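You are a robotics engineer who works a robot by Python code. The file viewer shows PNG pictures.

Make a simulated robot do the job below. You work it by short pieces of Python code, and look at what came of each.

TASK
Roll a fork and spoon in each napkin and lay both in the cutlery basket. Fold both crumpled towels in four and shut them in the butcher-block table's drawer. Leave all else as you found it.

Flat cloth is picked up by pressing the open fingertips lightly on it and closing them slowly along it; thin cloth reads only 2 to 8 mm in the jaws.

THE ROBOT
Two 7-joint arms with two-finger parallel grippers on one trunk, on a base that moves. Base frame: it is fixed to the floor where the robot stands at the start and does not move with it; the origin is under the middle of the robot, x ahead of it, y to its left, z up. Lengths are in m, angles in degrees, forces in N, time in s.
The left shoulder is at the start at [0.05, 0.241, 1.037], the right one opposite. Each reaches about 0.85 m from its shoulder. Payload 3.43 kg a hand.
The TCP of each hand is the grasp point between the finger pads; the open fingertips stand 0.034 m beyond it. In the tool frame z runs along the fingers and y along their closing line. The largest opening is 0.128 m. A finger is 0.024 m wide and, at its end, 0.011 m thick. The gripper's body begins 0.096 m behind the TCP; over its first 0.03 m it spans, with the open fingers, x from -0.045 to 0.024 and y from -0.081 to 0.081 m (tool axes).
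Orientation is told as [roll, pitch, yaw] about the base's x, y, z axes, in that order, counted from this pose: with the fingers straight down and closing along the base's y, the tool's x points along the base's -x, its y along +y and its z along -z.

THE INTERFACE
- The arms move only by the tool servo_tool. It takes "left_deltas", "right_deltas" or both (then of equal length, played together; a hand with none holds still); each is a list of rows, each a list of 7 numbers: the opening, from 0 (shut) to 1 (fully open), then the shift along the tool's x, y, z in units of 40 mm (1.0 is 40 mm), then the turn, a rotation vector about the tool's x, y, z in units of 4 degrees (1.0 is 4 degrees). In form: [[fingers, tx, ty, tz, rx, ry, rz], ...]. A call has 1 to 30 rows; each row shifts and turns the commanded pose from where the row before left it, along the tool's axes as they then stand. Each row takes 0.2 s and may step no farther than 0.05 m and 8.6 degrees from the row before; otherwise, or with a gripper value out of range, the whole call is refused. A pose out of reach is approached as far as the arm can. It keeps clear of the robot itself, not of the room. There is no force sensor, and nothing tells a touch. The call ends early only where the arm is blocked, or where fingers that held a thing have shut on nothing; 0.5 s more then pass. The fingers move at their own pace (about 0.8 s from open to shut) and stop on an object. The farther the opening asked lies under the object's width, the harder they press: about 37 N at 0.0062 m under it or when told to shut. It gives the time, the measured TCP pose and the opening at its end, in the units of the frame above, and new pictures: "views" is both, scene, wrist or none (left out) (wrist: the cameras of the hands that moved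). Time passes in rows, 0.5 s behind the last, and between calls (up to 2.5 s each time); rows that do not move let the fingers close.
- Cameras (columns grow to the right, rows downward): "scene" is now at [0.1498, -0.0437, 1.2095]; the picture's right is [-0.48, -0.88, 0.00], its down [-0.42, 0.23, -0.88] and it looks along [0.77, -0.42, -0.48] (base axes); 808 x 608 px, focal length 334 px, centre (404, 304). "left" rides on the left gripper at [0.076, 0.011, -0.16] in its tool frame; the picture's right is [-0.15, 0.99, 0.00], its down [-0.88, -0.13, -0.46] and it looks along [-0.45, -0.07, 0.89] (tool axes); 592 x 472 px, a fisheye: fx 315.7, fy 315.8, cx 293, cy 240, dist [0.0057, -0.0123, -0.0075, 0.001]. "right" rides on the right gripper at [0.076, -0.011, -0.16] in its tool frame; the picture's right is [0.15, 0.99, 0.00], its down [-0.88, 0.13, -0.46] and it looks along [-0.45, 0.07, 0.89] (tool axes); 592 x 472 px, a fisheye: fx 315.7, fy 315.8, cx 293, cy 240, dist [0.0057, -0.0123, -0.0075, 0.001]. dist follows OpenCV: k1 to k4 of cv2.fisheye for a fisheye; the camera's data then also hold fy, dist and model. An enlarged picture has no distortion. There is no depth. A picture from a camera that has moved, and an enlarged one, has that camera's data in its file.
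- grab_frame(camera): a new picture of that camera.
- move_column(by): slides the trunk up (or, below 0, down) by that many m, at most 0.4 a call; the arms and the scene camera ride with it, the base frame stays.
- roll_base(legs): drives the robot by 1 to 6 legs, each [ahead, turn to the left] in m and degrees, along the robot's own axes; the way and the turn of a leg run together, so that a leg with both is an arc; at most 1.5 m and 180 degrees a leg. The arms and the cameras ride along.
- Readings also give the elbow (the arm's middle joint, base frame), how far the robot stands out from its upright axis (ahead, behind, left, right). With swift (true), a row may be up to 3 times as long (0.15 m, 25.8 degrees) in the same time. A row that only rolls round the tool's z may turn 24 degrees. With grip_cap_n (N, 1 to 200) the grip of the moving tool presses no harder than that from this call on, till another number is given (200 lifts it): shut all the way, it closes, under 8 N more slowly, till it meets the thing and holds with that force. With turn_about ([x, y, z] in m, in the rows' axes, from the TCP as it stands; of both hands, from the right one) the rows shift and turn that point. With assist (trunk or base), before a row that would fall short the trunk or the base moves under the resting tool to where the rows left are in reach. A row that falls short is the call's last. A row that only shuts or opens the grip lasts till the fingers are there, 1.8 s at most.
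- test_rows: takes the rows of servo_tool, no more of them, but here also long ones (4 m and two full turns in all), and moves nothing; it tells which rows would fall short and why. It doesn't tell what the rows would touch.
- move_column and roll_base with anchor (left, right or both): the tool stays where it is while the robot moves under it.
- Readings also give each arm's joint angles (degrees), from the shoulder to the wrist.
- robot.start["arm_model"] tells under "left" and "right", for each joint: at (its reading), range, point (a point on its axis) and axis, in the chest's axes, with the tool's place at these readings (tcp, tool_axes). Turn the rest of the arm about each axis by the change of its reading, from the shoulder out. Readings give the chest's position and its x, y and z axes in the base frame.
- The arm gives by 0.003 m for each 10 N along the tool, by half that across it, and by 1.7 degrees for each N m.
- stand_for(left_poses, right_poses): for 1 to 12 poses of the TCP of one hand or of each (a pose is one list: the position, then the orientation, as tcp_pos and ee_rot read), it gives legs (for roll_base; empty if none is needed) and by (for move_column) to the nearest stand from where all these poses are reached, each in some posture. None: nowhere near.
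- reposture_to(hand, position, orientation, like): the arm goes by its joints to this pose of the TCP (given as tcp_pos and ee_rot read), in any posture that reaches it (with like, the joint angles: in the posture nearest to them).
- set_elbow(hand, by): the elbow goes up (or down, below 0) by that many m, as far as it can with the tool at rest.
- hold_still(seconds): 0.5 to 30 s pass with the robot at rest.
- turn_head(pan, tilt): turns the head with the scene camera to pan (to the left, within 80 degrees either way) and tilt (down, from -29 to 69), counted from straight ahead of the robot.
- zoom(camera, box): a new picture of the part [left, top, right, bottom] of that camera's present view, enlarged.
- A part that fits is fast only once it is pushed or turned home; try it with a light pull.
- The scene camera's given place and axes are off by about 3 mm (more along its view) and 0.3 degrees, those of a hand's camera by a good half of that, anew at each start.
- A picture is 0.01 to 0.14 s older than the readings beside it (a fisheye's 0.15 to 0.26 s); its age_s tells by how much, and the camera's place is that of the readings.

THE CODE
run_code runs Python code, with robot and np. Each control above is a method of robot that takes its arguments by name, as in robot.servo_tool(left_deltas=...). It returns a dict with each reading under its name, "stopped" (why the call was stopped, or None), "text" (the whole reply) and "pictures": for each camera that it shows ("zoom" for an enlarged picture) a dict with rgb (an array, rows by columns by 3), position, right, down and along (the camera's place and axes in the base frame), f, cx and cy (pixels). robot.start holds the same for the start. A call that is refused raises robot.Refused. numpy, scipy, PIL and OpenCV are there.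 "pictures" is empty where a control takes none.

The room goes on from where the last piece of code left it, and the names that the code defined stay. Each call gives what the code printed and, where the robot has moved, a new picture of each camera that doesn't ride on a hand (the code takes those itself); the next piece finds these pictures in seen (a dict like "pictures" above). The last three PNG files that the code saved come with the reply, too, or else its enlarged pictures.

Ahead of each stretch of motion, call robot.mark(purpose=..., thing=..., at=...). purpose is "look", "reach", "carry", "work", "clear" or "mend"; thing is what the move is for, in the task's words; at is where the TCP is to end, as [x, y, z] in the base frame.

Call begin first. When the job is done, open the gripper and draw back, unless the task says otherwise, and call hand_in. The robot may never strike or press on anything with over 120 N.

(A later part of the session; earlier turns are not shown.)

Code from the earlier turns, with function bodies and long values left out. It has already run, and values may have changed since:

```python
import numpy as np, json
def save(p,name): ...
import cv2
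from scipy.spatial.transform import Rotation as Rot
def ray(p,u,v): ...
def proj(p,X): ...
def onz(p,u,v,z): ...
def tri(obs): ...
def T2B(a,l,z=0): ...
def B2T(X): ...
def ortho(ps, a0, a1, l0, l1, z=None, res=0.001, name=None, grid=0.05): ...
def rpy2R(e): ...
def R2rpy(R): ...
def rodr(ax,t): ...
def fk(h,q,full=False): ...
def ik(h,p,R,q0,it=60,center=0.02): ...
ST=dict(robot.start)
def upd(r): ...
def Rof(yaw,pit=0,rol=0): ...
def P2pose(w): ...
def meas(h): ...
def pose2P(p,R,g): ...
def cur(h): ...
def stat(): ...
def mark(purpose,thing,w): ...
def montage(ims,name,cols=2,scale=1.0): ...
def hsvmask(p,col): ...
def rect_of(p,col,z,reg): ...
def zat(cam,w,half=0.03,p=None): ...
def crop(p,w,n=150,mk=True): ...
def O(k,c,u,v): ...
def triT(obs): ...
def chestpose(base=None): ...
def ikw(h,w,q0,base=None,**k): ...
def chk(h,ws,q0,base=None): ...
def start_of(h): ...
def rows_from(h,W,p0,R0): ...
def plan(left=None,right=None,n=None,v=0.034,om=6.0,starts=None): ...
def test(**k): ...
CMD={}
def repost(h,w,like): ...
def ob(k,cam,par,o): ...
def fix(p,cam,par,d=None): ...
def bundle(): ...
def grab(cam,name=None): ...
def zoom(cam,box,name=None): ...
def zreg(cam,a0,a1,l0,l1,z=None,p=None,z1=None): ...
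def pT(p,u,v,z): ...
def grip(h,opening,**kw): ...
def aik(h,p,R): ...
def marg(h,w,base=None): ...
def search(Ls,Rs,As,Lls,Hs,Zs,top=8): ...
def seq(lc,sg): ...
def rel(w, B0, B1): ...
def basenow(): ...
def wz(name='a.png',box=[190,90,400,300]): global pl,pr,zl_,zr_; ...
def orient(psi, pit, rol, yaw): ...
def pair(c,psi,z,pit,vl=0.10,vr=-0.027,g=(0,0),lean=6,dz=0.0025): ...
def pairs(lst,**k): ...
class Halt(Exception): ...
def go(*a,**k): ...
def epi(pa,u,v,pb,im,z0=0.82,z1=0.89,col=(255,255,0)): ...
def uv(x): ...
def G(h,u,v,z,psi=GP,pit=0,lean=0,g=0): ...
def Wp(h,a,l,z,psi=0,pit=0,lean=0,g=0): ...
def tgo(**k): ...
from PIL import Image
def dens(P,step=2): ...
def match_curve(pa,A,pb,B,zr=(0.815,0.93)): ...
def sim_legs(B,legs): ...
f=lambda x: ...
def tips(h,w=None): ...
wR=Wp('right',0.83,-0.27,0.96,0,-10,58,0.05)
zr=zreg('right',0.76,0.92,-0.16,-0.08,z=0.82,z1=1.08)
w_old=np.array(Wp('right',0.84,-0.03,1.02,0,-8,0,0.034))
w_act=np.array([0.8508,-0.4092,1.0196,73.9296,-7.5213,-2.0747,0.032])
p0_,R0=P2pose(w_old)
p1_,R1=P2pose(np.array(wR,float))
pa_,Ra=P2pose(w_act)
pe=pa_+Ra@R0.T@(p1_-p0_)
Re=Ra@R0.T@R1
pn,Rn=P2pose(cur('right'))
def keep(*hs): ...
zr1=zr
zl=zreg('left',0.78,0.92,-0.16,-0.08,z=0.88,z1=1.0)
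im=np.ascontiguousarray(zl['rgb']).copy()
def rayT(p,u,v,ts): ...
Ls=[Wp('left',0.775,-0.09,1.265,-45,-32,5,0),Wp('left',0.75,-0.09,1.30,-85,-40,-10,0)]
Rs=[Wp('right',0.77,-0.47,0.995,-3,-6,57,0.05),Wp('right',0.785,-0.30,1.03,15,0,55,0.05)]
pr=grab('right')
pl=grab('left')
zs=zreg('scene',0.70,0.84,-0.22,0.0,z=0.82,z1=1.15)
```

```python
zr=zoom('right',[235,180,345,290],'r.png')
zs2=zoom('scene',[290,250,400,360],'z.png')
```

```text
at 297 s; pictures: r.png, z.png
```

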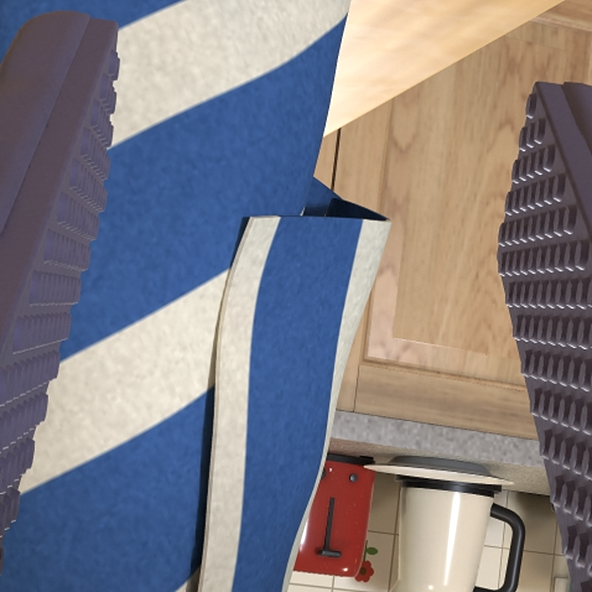

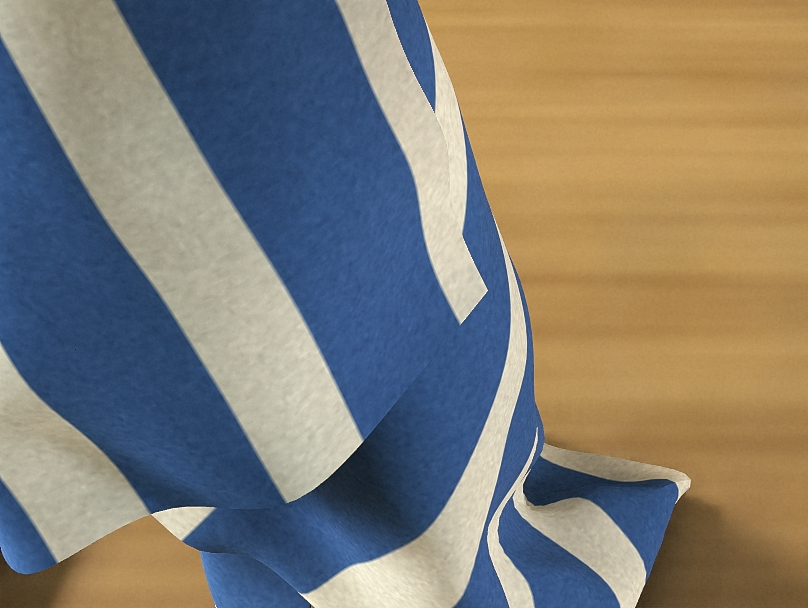

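```python
print('C1',triT([(zs2,487,291),(zr,247,217)]))
print('selvage end',triT([(zs2,461,324),(zr,280,216)]))
print('blue end',triT([(zs2,363,442),(zr,362,219)]))
print('white end',triT([(zs2,287,503),(zr,389,220)]))
_=match_curve(zs2,[(462,236),(447,150),(420,85),(388,0)],zr,[(247,217),(228,275),(217,340),(213,420),(205,520),(200,590)],zr=(0.95,1.15))
_=match_curve(zs2,[(425,235),(405,160),(370,80),(336,0)],zr,[(280,216),(262,275),(250,350),(245,450),(235,590)],zr=(0.95,1.15))
zl=zreg('left',0.69,0.80,-0.17,-0.04,z=0.98,z1=1.05); save(zl,'l.png')
```

```text
C1 ([0.7434, -0.1421, 1.007], [0.0001, 0.0001])
selvage end ([0.7348, -0.1371, 1.0048], [0.0006, 0.0006])
blue end ([0.708, -0.1182, 0.9975], [0.0004, 0.0004])
white end ([0.6952, -0.1034, 0.9932], [0.0005, 0.0005])
(462, 236) (0.0, 36, [0.745, -0.1381, 1.0227])
(447, 150) (0.0, 94, [0.7443, -0.138, 1.0487])
(420, 85) (0.0001, 138, [0.7424, -0.1351, 1.0678])
(388, 0) (0.0006, 187, [0.7407, -0.1321, 1.0896])
(425, 235) (0.0001, 61, [0.7359, -0.1323, 1.0322])
(405, 160) (0.0001, 113, [0.7341, -0.1315, 1.0555])
(370, 80) (0.0, 165, [0.7316, -0.1282, 1.0786])
(336, 0) (0.0041, 187, [0.7325, -0.1246, 1.0916])
at 297 s; pictures: l.png
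```

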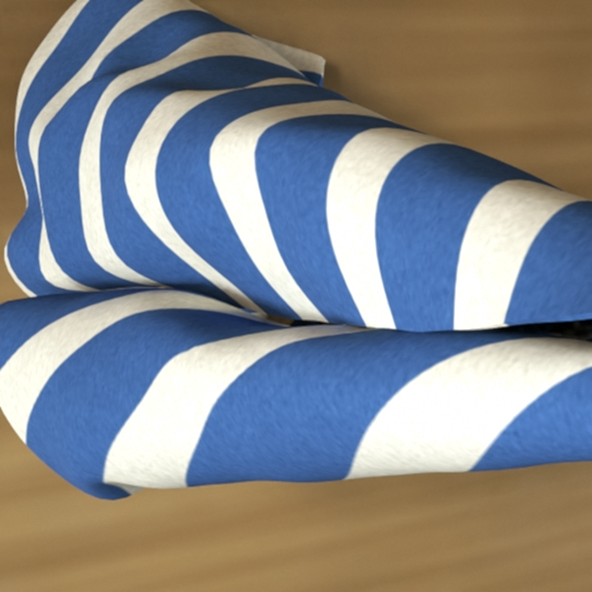

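```python
print('lower edge of stripe'); _=match_curve(zs2,[(464,228),(467,170),(457,105)],zr,[(228,272),(150,315),(60,365)],zr=(0.95,1.15))
print('upper edge'); _=match_curve(zs2,[(435,106),(435,70),(430,40)],zr,[(215,385),(120,438),(20,490)],zr=(0.95,1.15))
print('next stripe upper'); _=match_curve(zs2,[(400,560),(440,520),(480,440),(508,370),(511,300),(503,250)],zr,[(348,12),(280,65),(200,103),(115,145)],zr=(0.88,1.1))
print('next stripe lower'); _=match_curve(zs2,[(470,575),(490,490),(520,400),(527,340),(518,280)],zr,[(185,0),(120,27)],zr=(0.88,1.1))
print(B2T(np.array(zr['position'])))
for psi,pit,lean in [(40,0,55),(45,0,55),(50,0,55),(56,0,55),(45,0,70),(45,0,45),(56,0,45)]:
    w=Wp('right',0.732,-0.135,1.014,psi,pit,lean,0.04); m,q=marg('right',w); print(psi,pit,lean,round(m),None if q is None else q.round())
```

```text
lower edge of stripe
(464, 228) (0.0, 9, [0.7484, -0.1381, 1.0218])
(467, 170) (0.0, 36, [0.7584, -0.1386, 1.0295])
(457, 105) (0.0, 69, [0.7697, -0.1363, 1.0382])
upper edge
(435, 106) (0.0001, 28, [0.7541, -0.1349, 1.0519])
(435, 70) (0.0001, 45, [0.7602, -0.1347, 1.0564])
(430, 40) (0.0001, 60, [0.7652, -0.1336, 1.0602])
next stripe upper
(400, 560) (0.0018, 0, [0.7157, -0.1173, 0.9456])
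(440, 520) (0.0001, 1, [0.7212, -0.1276, 0.9511])
(480, 440) (0.0001, 29, [0.7342, -0.1372, 0.965])
(508, 370) (0.0001, 57, [0.7464, -0.1437, 0.9761])
(511, 300) (0.0001, 92, [0.7598, -0.1443, 0.9859])
(503, 250) (0.0, 119, [0.7694, -0.1422, 0.9929])
next stripe lower
(470, 575) (0.0234, 0, [0.74, -0.1232, 0.9394])
(490, 490) (0.0146, 0, [0.7495, -0.1311, 0.9476])
(520, 400) (0.0057, 0, [0.7594, -0.1419, 0.9575])
(527, 340) (0.0, 4, [0.7662, -0.1457, 0.9641])
(518, 280) (0.0007, 35, [0.7781, -0.1435, 0.9721])
[ 0.84547062 -0.48740176  1.07970623]
40 0 55 28 [ 82.  18. -77.  69. 133. -87. -79.]
45 0 55 24 [ 85.  14. -81.  62. 137. -91. -85.]
50 0 55 19 [ 90.  10. -90.  55. 145. -94. -93.]
56 0 55 13 [  91.    4.  -93.   45.  146. -102. -100.]
45 0 70 19 [ 78.  13. -78.  53. 145. -96. -92.]
45 0 45 27 [ 94.  14. -89.  67. 137. -87. -82.]
56 0 45 19 [ 97.   6. -96.  54. 143. -96. -96.]
at 297 s; pictures: none, as the robot has not moved
```

```python
Ls=[Wp('left',0.735,-0.11,1.235,-86,-40,-10,0),Wp('left',0.665,-0.195,1.195,-90,-40,-10,0)]
Rs=[Wp('right',0.775,-0.30,1.0,30,0,55,0.05),Wp('right',0.745,-0.30,0.965,45,0,55,0.05)]
print([marg('left',w)[0] for w in Ls],[marg('right',w)[0] for w in Rs])
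tgo(left=Ls,right=Rs,n=[4,5],starts=keep())
pr=grab('right'); pl=grab('left'); montage([pl['rgb'],pr['rgb']],'w.png',2)
zs=zreg('scene',0.62,0.76,-0.28,-0.10,z=0.85,z1=1.02); save(zs,'z.png')
```

```text
[np.float64(35.44855370340149), np.float64(25.568465456772607)] [np.float64(23.047282063477255), np.float64(17.97665640556275)]
left 9 rows -> [0.665, -0.1949, 1.1958, -171.8139, -13.0368, -39.1403, 0.0018] err [-0.0, 0.0001, 0.0008] [124.5, 45.7, -80.7, 117.6, 124.9, -66.1, -96.4]
right 9 rows -> [0.7432, -0.3001, 0.965, 150.5622, 45.7744, 35.0917, 0.0482] err [-0.0018, -0.0001, -0.0] [85.7, 33.2, -91.7, 63.9, 142.1, -98.9, -102.5]
at 300 s; pictures: scene, w.png, z.png
```

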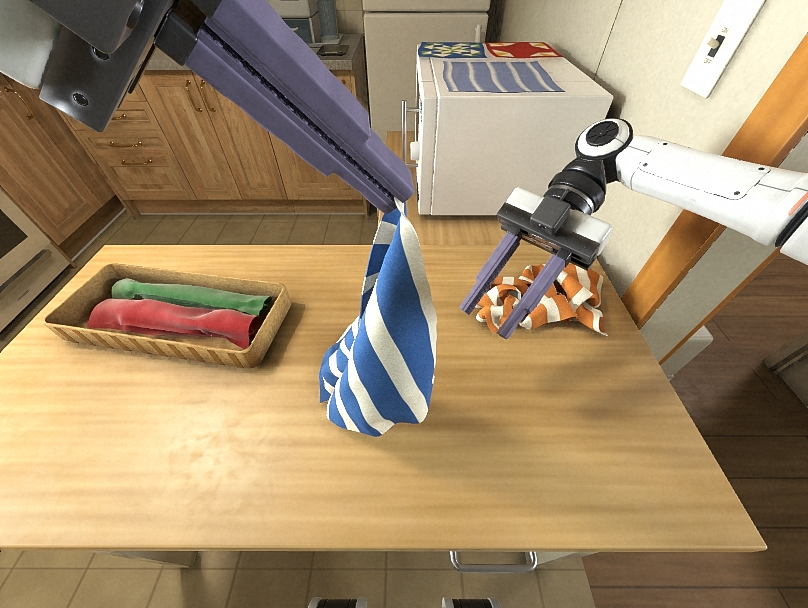

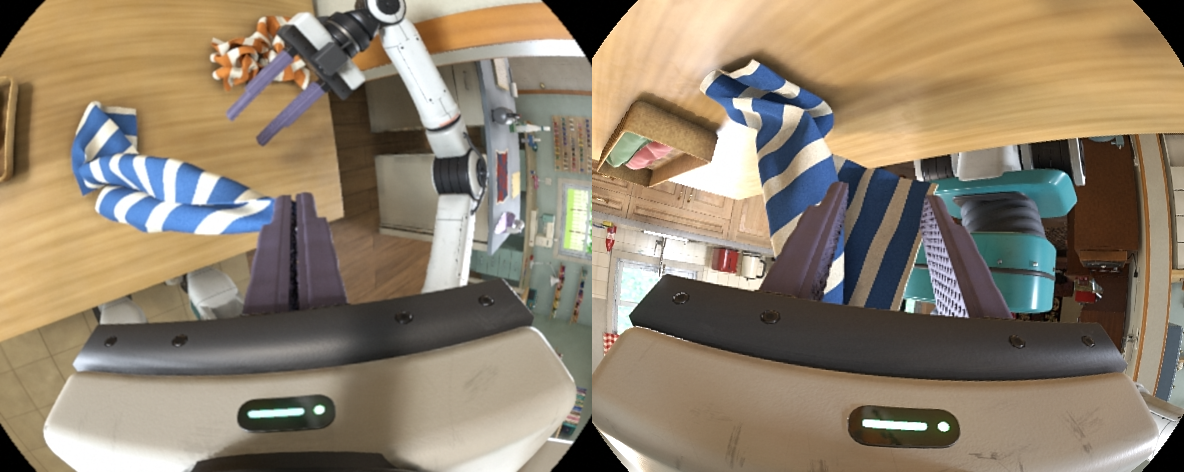

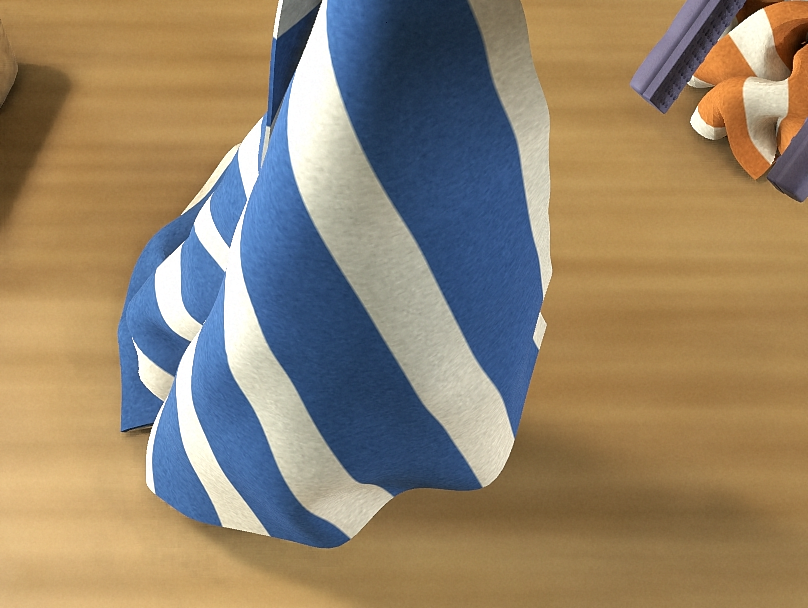

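```python
zr=zoom('right',[260,140,380,260],'r.png')
zs2=zoom('scene',[380,350,470,440],'z.png')
```

```text
at 303 s; pictures: r.png, z.png
```

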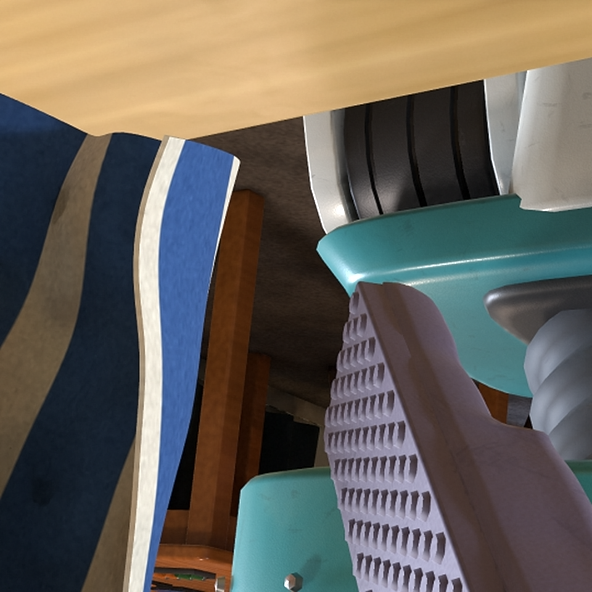

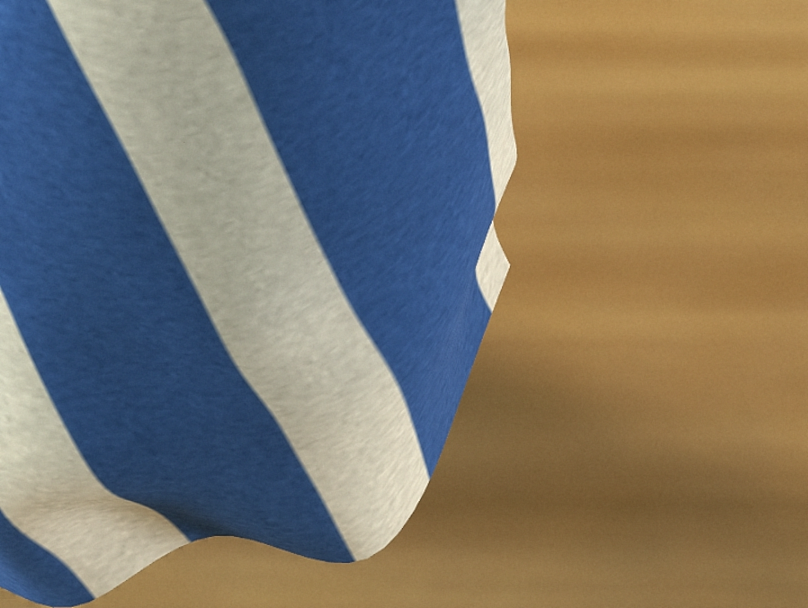

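```python
print('C1',triT([(zs2,510,265),(zr,167,136)]))
print('selvage end',triT([(zs2,492,312),(zr,185,139)]))
print('blue end',triT([(zs2,430,480),(zr,234,155)]))
print('white end',triT([(zs2,355,561),(zr,232,165)]))
_=match_curve(zs2,[(494,222),(516,155),(510,70),(505,0)],zr,[(167,136),(150,190),(140,250),(143,320),(142,420),(130,590)],zr=(0.88,1.05))
_=match_curve(zs2,[(476,268),(496,205),(482,110),(457,0)],zr,[(185,139),(168,190),(159,250),(161,320),(160,420),(143,590)],zr=(0.88,1.05))
pr=grab('right'); pl=grab('left'); montage([pl['rgb'],pr['rgb']],'w.png',2)
```

```text
C1 ([0.6826, -0.2436, 0.903], [0.0014, 0.0014])
selvage end ([0.6738, -0.24, 0.8998], [0.0009, 0.0009])
blue end ([0.6438, -0.2277, 0.8902], [0.0, 0.0])
white end ([0.6296, -0.2142, 0.8854], [0.0012, 0.0012])
(494, 222) (0.0, 28, [0.6845, -0.2407, 0.9147])
(516, 155) (0.0, 82, [0.6857, -0.2433, 0.9375])
(510, 70) (0.0, 213, [0.6725, -0.2372, 0.9872])
(505, 0) (0.0034, 227, [0.6787, -0.2388, 0.9943])
(476, 268) (0.0, 35, [0.6748, -0.2367, 0.9146])
(496, 205) (0.0, 96, [0.6738, -0.2385, 0.9403])
(482, 110) (0.0001, 225, [0.6619, -0.2317, 0.9916])
(457, 0) (0.0075, 225, [0.6747, -0.2336, 0.995])
at 303 s; pictures: w.png
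```

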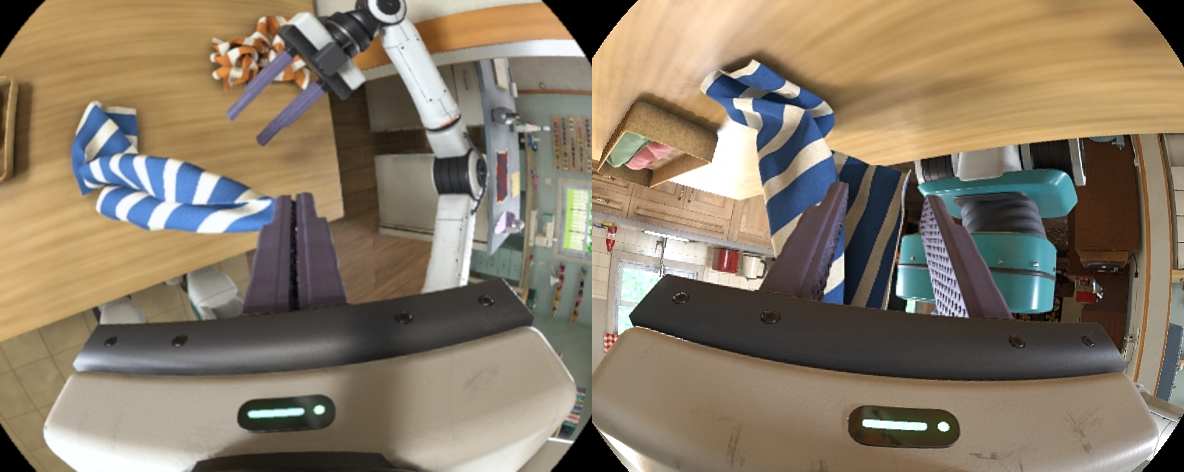

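```python
upd(robot.hold_still(seconds=1.0))
zr=zoom('right',[260,140,380,260]); zs2=zoom('scene',[380,350,470,440]); montage([zs2['rgb'],zr['rgb']],'a.png',2)
for psi,lean in [(45,70),(50,70),(55,70),(50,62),(40,75)]:
    w=Wp('right',0.664,-0.234,0.912,psi,0,lean,0.04); m,q=marg('right',w); print(psi,lean,round(m),None if q is None else q.round())
```

```text
45 70 24 [ 63.  34. -77.  76. 139. -91. -98.]
50 70 20 [  67.   30.  -82.   71.  141.  -95. -103.]
55 70 16 [  74.   26.  -93.   65.  148.  -97. -109.]
50 62 24 [  74.   32.  -88.   77.  140.  -89. -100.]
40 75 24 [ 57.  36. -71.  77. 140. -89. -98.]
at 304 s; pictures: scene, a.png
```

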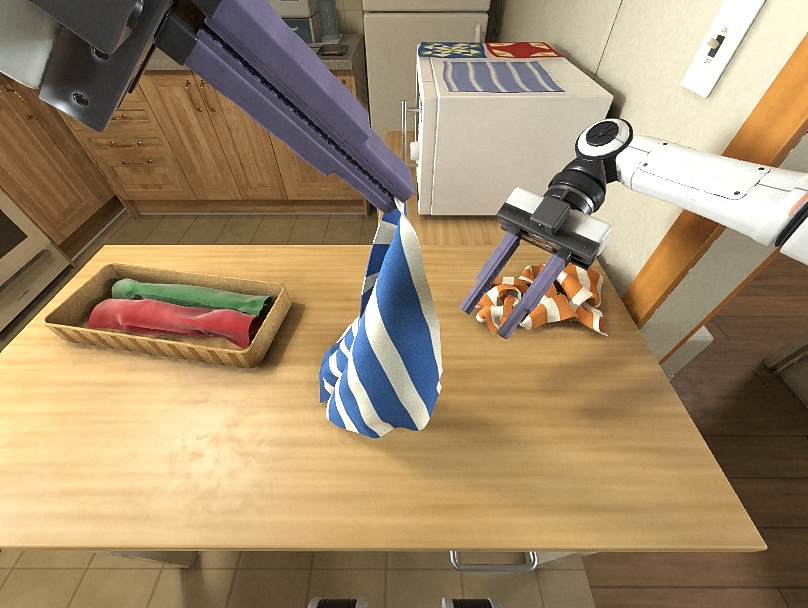

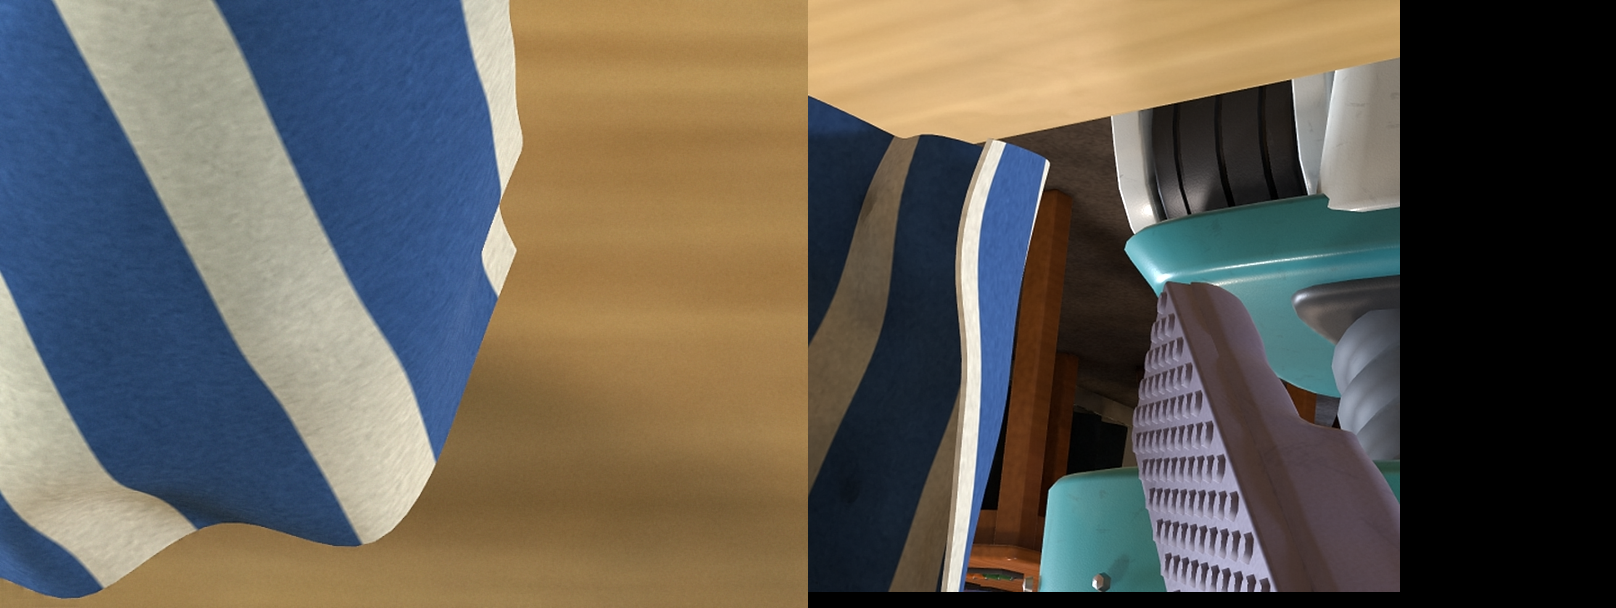

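```python
print(triT([(zs2,516,250),(zr,183,139)]))
Rs=[Wp('right',0.703,-0.264,0.925,51,0,67,0.05),Wp('right',0.666,-0.237,0.909,53,0,69,0.046)]
mark('reach','blue towel corner',Rs[-1])
tgo(right=Rs,n=[4,4],starts=keep('right'))
zr=zoom('right',[215,130,375,290]); zs2=zoom('scene',[385,330,505,450]); montage([zs2['rgb'],zr['rgb']],'a.png',2)
```

```text
([0.6836, -0.2462, 0.9046], [0.0006, 0.0006])
right 8 rows -> [0.6634, -0.2371, 0.909, 164.9234, 64.4566, 33.7908, 0.0454] err [-0.0026, -0.0001, 0.0] [72.8, 27.7, -91.5, 67.8, 145.9, -95.4, -107.5]
at 306 s; pictures: scene, a.png
```

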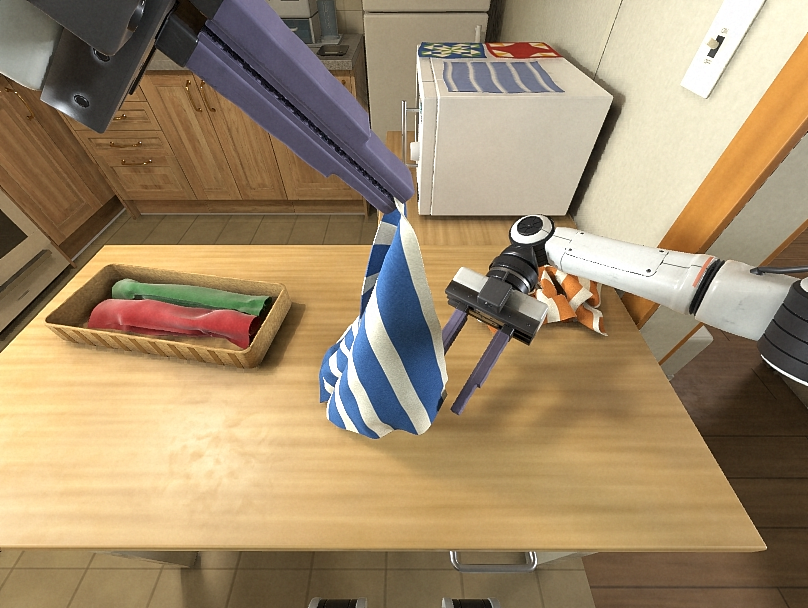

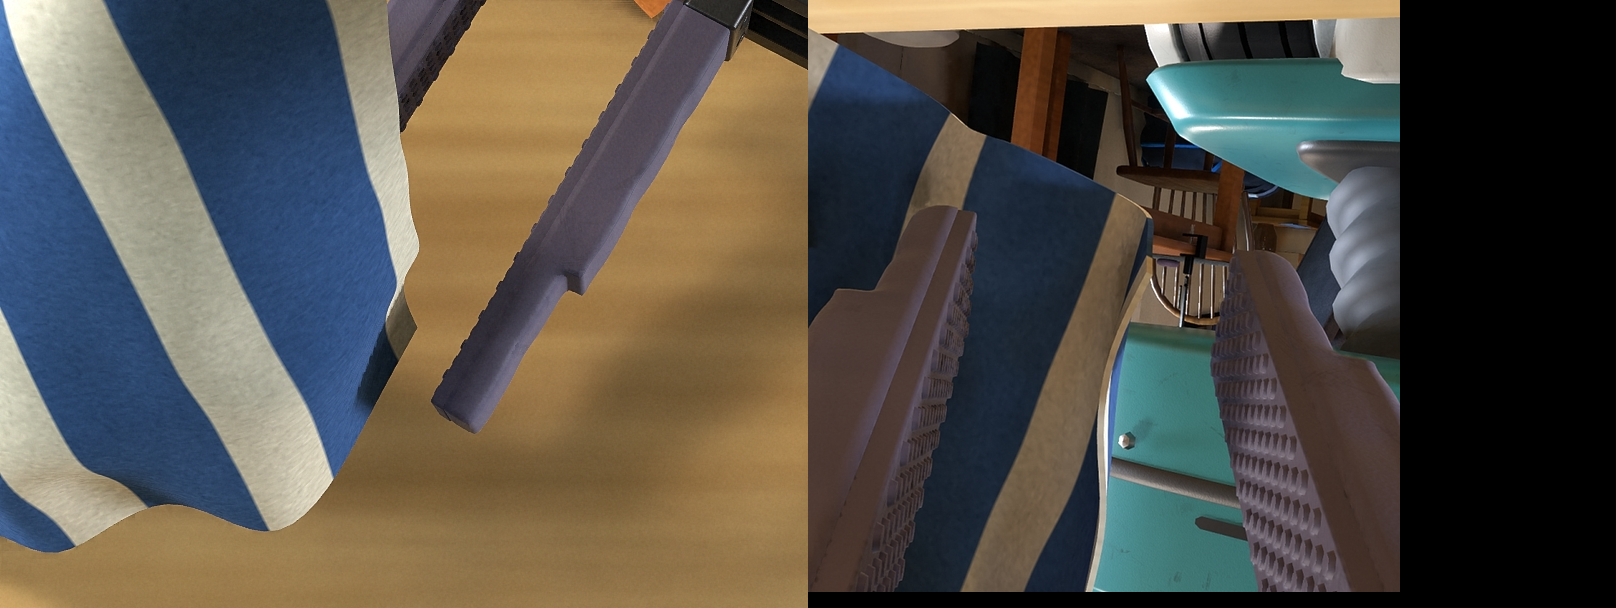

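```python
go(right=[Wp('right',0.663,-0.239,0.909,53,0,69,0.0)],n=[5],starts=keep('right')); grip('right',0)
zr=zoom('right',[215,130,375,290]); zs2=zoom('scene',[385,330,505,450]); montage([zs2['rgb'],zr['rgb']],'a.png',2)
Ls=[Wp('left',0.675,-0.14,1.24,-65,-40,0,0),Wp('left',0.70,-0.07,1.29,-30,-38,15,0),Wp('left',0.71,-0.02,1.32,0,-35,28,0)]
Rs=[Wp('right',0.675,-0.29,1.02,40,-3,60,0),Wp('right',0.70,-0.31,1.19,18,-18,40,0),Wp('right',0.71,-0.295,1.32,0,-35,20,0)]
print([round(marg('left',w)[0]) for w in Ls],[round(marg('right',w)[0]) for w in Rs])
test(left=Ls,right=Rs,starts=keep())
```

```text
right 5 rows -> [0.6608, -0.2393, 0.9089, 164.7882, 64.2799, 33.9513, 0.002] err [-0.0022, -0.0003, -0.0001] [72.7, 28.6, -91.4, 68.9, 145.8, -95.0, -107.3]
grip [0.002]
[24, 29, 26] [23, 30, 13]
24 rows: every row is in reach
at 309 s; pictures: scene, a.png
```

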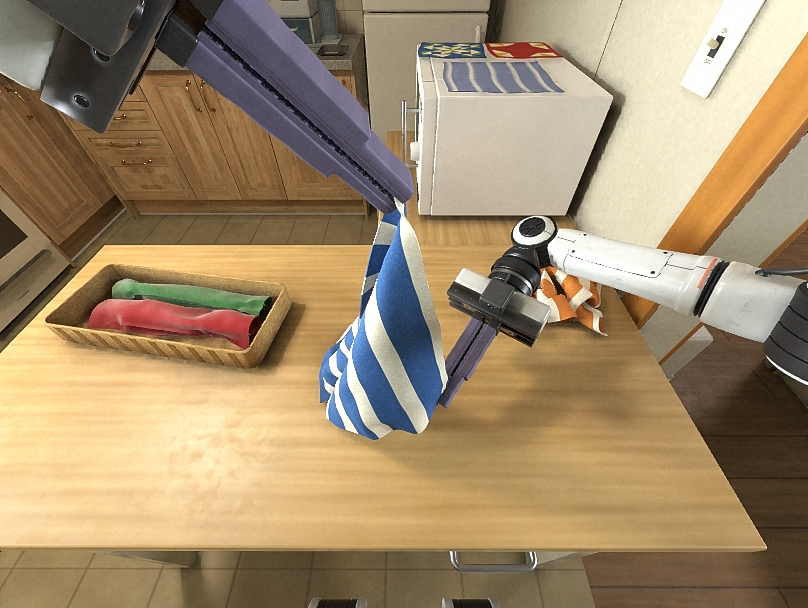

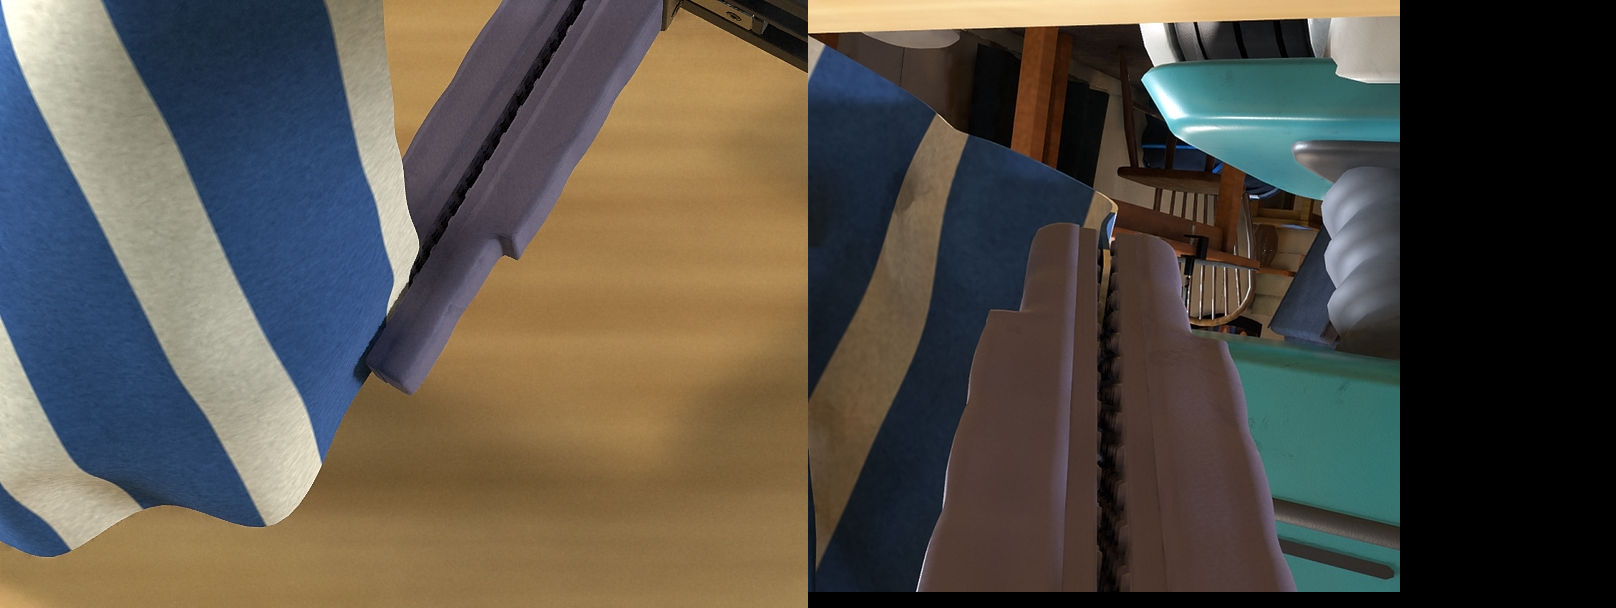

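```python
def span(left,right,n=None,starts=None):
    P=plan(left,right,n,0.034,6.0,starts or keep()); return np.linalg.norm(P['left'][1][:,:3]-P['right'][1][:,:3],axis=1).round(3)
print(span(Ls,Rs))
assert span(Ls,Rs).max()<0.293
mark('work','blue towel',Rs[-1])
go(left=Ls,right=Rs,starts=keep())
print(ST['left_grip_width'],ST['right_grip_width'])
pr=grab('right'); pl=grab('left'); montage([pl['rgb'],pr['rgb']],'w.png',2)
```

```text
[0.284 0.278 0.272 0.269 0.266 0.263 0.261 0.259 0.258 0.258 0.257 0.257
 0.258 0.258 0.259 0.26  0.261 0.262 0.264 0.266 0.269 0.272 0.274 0.275]
left 24 rows -> [0.7107, -0.0198, 1.3207, -89.9934, -34.965, -28.0877, 0.0018] err [0.0007, 0.0002, 0.0007] [145.7, 59.3, -85.9, 103.1, 124.8, -87.5, -40.5]
right 24 rows -> [0.7081, -0.2939, 1.3198, 90.267, -35.1606, 19.9037, 0.002] err [-0.0019, 0.0011, -0.0002] [143.1, 42.4, -79.5, 102.7, 117.1, -90.5, -24.2]
0.0018 0.002
at 314 s; pictures: scene, w.png
```

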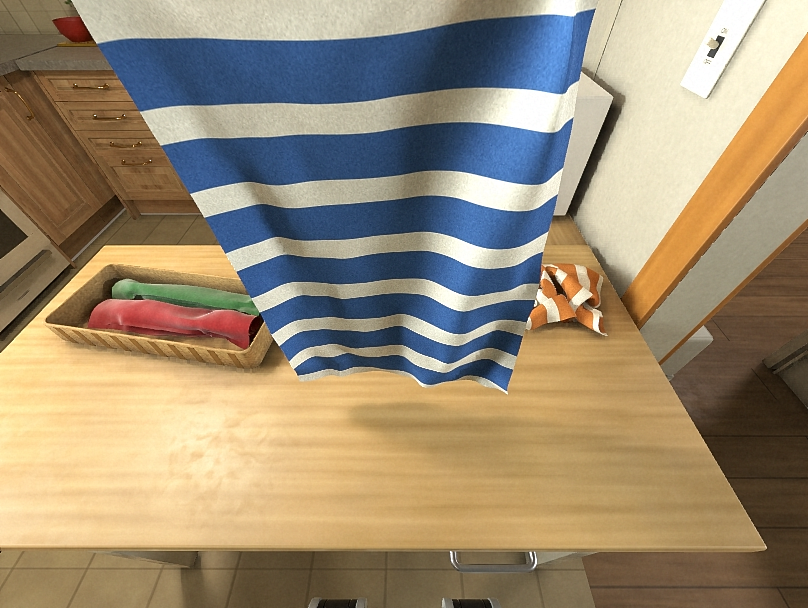

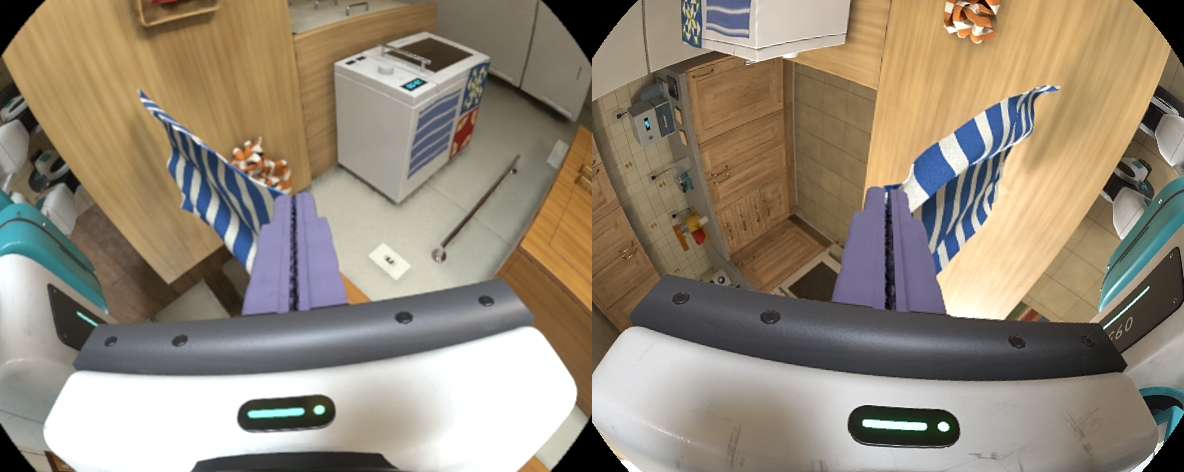

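```python
ps=grab('scene'); pr=grab('right'); pl=grab('left')
s1=zoom('scene',[270,340,350,400]); l1=zoom('left',[110,60,190,140]); s2=zoom('scene',[460,350,540,410]); r1=zoom('right',[415,50,495,130])
montage([s1['rgb'],l1['rgb'],s2['rgb'],r1['rgb']],'a.png',2)
```

```text
at 315 s; pictures: a.png
```

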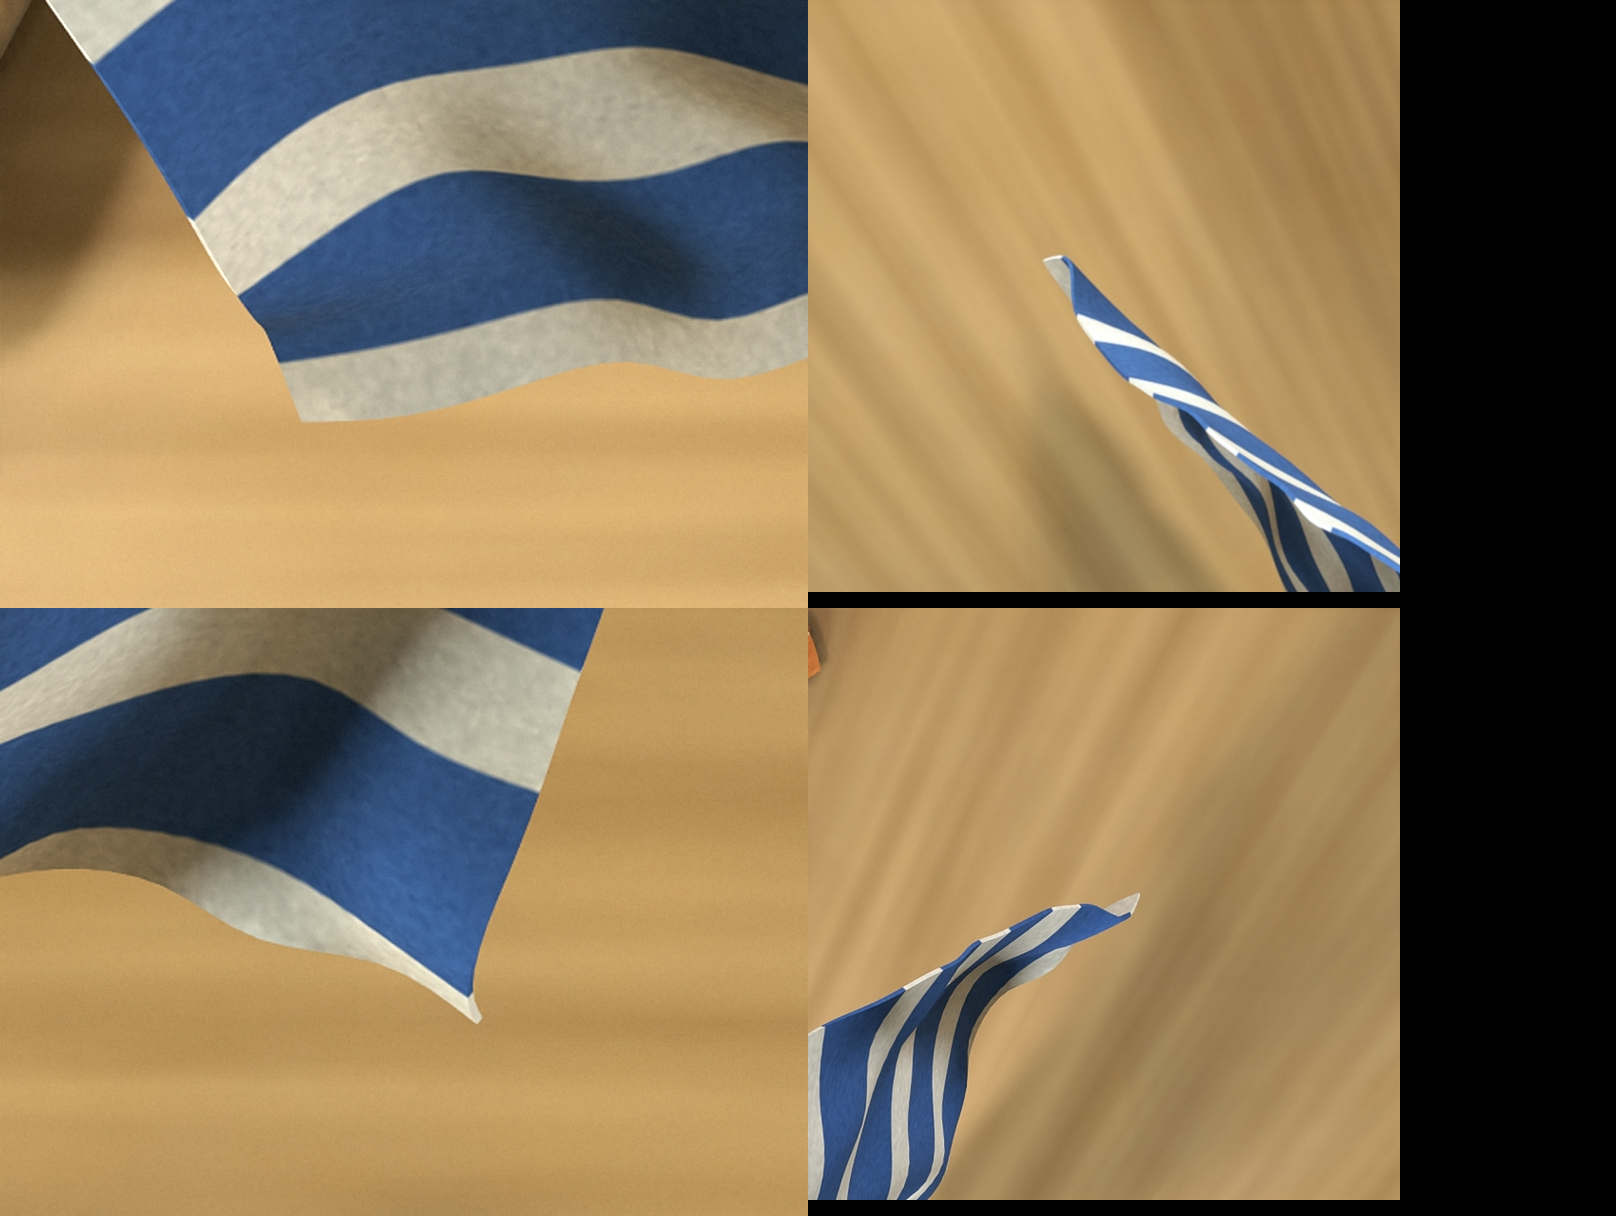

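```python
print('BL',triT([(s1,302,421),(l1,236,261)])); print('BR',triT([(s2,480,414),(r1,331,286)]))
for B in [basenow(),(0.24,-0.2,0,1.168),(0.24,-0.2,0,1.22)]:
    print(np.round(B,3))
    for a,z,pit in [(0.60,1.31,-15),(0.57,1.29,-10),(0.70,1.18,-30),(0.85,1.05,-35),(1.02,0.90,-45),(0.85,0.97,-35),(0.72,0.89,-30),(0.63,0.835,-25),(0.63,0.835,-10)]:
        print(a,z,pit,round(marg('left',Wp('left',a,-0.015,z,0,pit,25,0),B)[0]),round(marg('right',Wp('right',a,-0.30,z,0,pit,15,0),B)[0]))
```

```text
BL ([0.7048, -0.0482, 0.8826], [0.0001, 0.0001])
BR ([0.6839, -0.3362, 0.894], [0.0005, 0.0005])
[ 0.315 -0.198  0.2    1.168]
0.6 1.31 -15 15 2
0.57 1.29 -10 13 -3
0.7 1.18 -30 18 12
0.85 1.05 -35 29 27
1.02 0.9 -45 54 54
0.85 0.97 -35 26 25
0.72 0.89 -30 5 3
0.63 0.835 -25 -22 -32
0.63 0.835 -10 4 3
[ 0.24  -0.2    0.     1.168]
0.6 1.31 -15 18 16
0.57 1.29 -10 17 16
0.7 1.18 -30 31 32
0.85 1.05 -35 46 45
1.02 0.9 -45 43 43
0.85 0.97 -35 44 42
0.72 0.89 -30 20 18
0.63 0.835 -25 8 7
0.63 0.835 -10 19 18
[ 0.24 -0.2   0.    1.22]
0.6 1.31 -15 24 21
0.57 1.29 -10 22 20
0.7 1.18 -30 24 25
0.85 1.05 -35 44 43
1.02 0.9 -45 37 41
0.85 0.97 -35 45 43
0.72 0.89 -30 23 21
0.63 0.835 -25 14 12
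0.63 0.835 -10 23 22
at 315 s; pictures: none, as the robot has not moved
```

```python
mark('work','blue towel',[1.0,-0.29,0.92])
r=upd(robot.roll_base(legs=[[-0.115,0]])); stat()
def both(lst,lL,lR,leanL=25,leanR=8,g=(0,0),psi=0):
    return [Wp('left',a,lL,z,psi,p,leanL,g[0]) for a,z,p in lst],[Wp('right',a,lR,z,psi,p,leanR,g[1]) for a,z,p in lst]
path=[(0.59,1.275,-22),(0.665,1.21,-25),(0.775,1.135,-32),(0.885,1.04,-40),(0.975,0.955,-46),(1.005,0.92,-48)]
Ls,Rs=both(path,0.002,-0.286)
print([round(marg('left',w)[0]) for w in Ls],[round(marg('right',w)[0]) for w in Rs]); print(span(Ls,Rs).max())
test(left=Ls,right=Rs,starts=keep())
```

```text
left [0.5988, -0.0196, 1.3204, -90.0158, -34.8954, -27.9521, 0.0018] [145.7, 59.2, -85.9, 103.1, 124.8, -87.5, -40.5]
right [0.5972, -0.2937, 1.32, 90.4036, -34.8111, 20.0394, 0.002] [143.0, 42.2, -79.5, 102.2, 117.3, -90.7, -24.5]
base [ 0.202 -0.199] 0.2 chest z 1.1685 t 316.9 out [0.41, 0.28, 0.56, 0.5]
[25, 34, 47, 61, 50, 35] [19, 29, 41, 50, 42, 36]
stale left
stale right
0.288
21 rows: every row is in reach
at 317 s; pictures: scene
```

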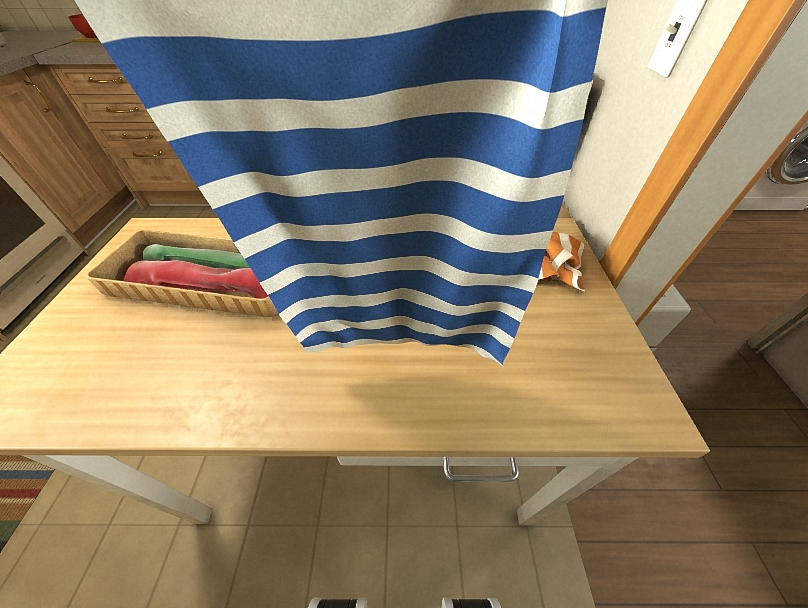

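```python
go(left=Ls,right=Rs,n=[4,4,4,5,4,3],starts=keep())
print(ST['left_grip_width'],ST['right_grip_width'])
zs=zreg('scene',0.53,1.03,-0.38,0.08,z1=0.92); save(zs,'z.png')
ortho([zs],0.52,1.0,-0.40,0.10,z=0.822,res=0.0007,name='o.png',grid=0.05)
```

```text
left 24 rows -> [1.0045, 0.0017, 0.9196, -89.9531, -48.1008, -25.111, 0.0018] err [-0.0005, -0.0003, -0.0004] [80.8, 28.3, -88.4, 43.3, 112.0, -33.3, -101.5]
right 24 rows -> [1.0038, -0.2858, 0.9201, 89.9197, -47.9172, 8.1322, 0.002] err [-0.0012, 0.0002, 0.0001] [90.2, 12.3, -107.4, 50.6, 67.4, -36.4, -36.0]
0.0018 0.002
at 325 s; pictures: scene, z.png, o.png
```

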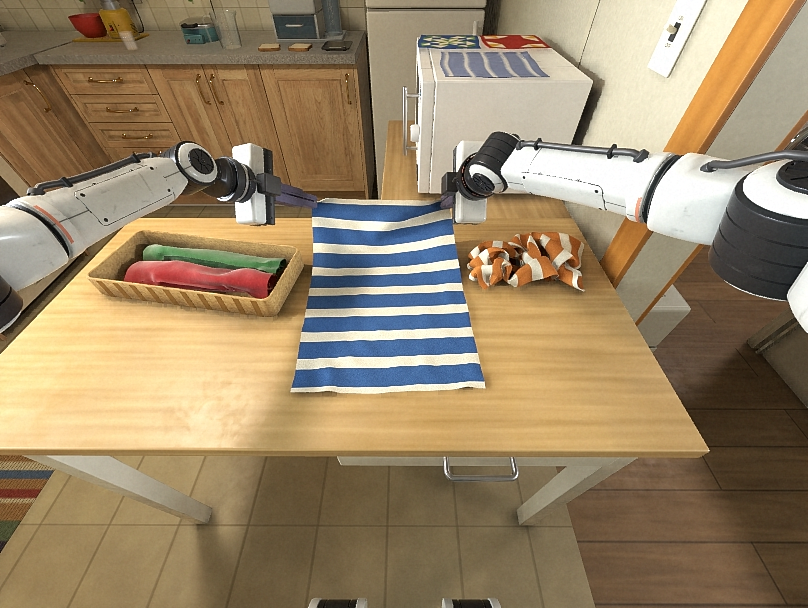

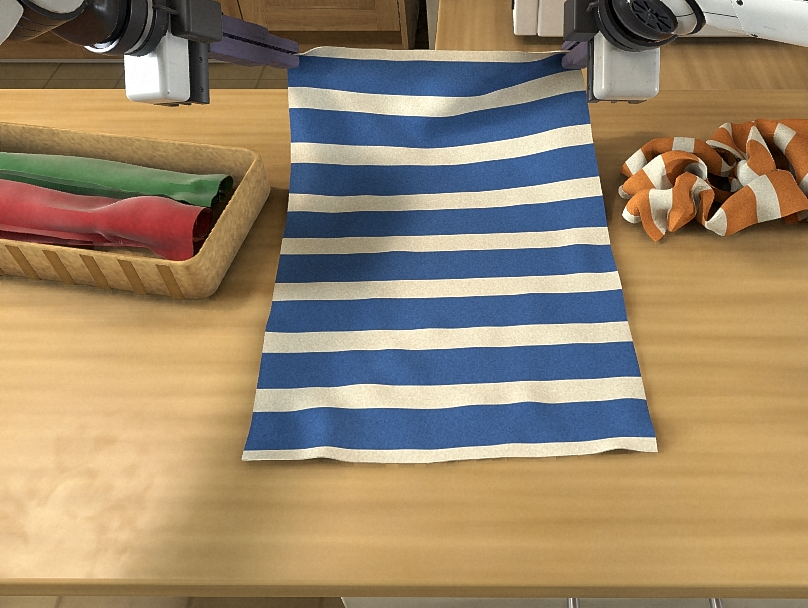

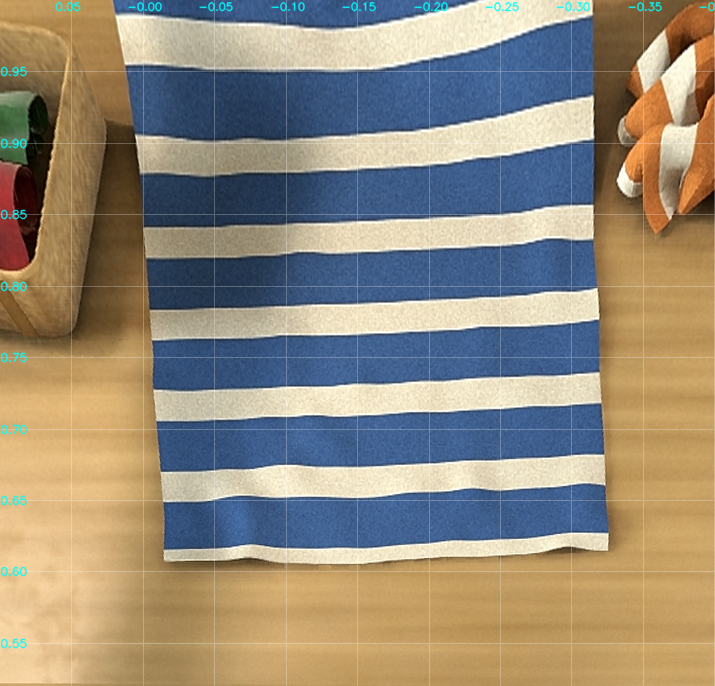

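```python
pathL=[(0.93,-0.003,0.955,-46),(0.83,-0.012,0.97,-43),(0.73,-0.020,0.925,-40),(0.665,-0.025,0.872,-37),(0.628,-0.027,0.843,-35)]
Ls=[Wp('left',a,l,z,1.5,p,25) for a,l,z,p in pathL]
Rs=[Wp('right',a+0.014*k,l-0.288,z-0.002*k,1.5,p,8) for (a,l,z,p),k in zip(pathL,[0.4,0.7,0.9,1,1])]
print([round(marg('left',w)[0]) for w in Ls],[round(marg('right',w)[0]) for w in Rs])
mark('work','blue towel, first fold',Rs[-1])
tgo(left=Ls,right=Rs,n=[3,3,4,3,3],starts=keep())
zs=zreg('scene',0.56,0.90,-0.38,0.04); save(zs,'z.png')
wz('a.png',[130,70,460,340])
ortho([zs],0.56,0.90,-0.38,0.04,z=0.824,res=0.0005,name='o.png',grid=0.02)
```

```text
[58, 41, 21, 12, 8] [49, 42, 23, 13, 10]
left 16 rows -> [0.627, -0.0276, 0.8433, -88.4209, -35.7451, -24.0654, 0.0018] err [-0.001, -0.0006, 0.0003] [86.3, 72.6, -116.9, 136.0, 32.4, -37.2, -7.4]
right 16 rows -> [0.6411, -0.315, 0.8412, 91.1588, -34.9702, 8.7615, 0.002] err [-0.0009, 0.0, 0.0002] [92.3, 42.9, -118.5, 134.7, 33.0, -68.0, 15.2]
at 329 s; pictures: scene, z.png, a.png, o.png
```

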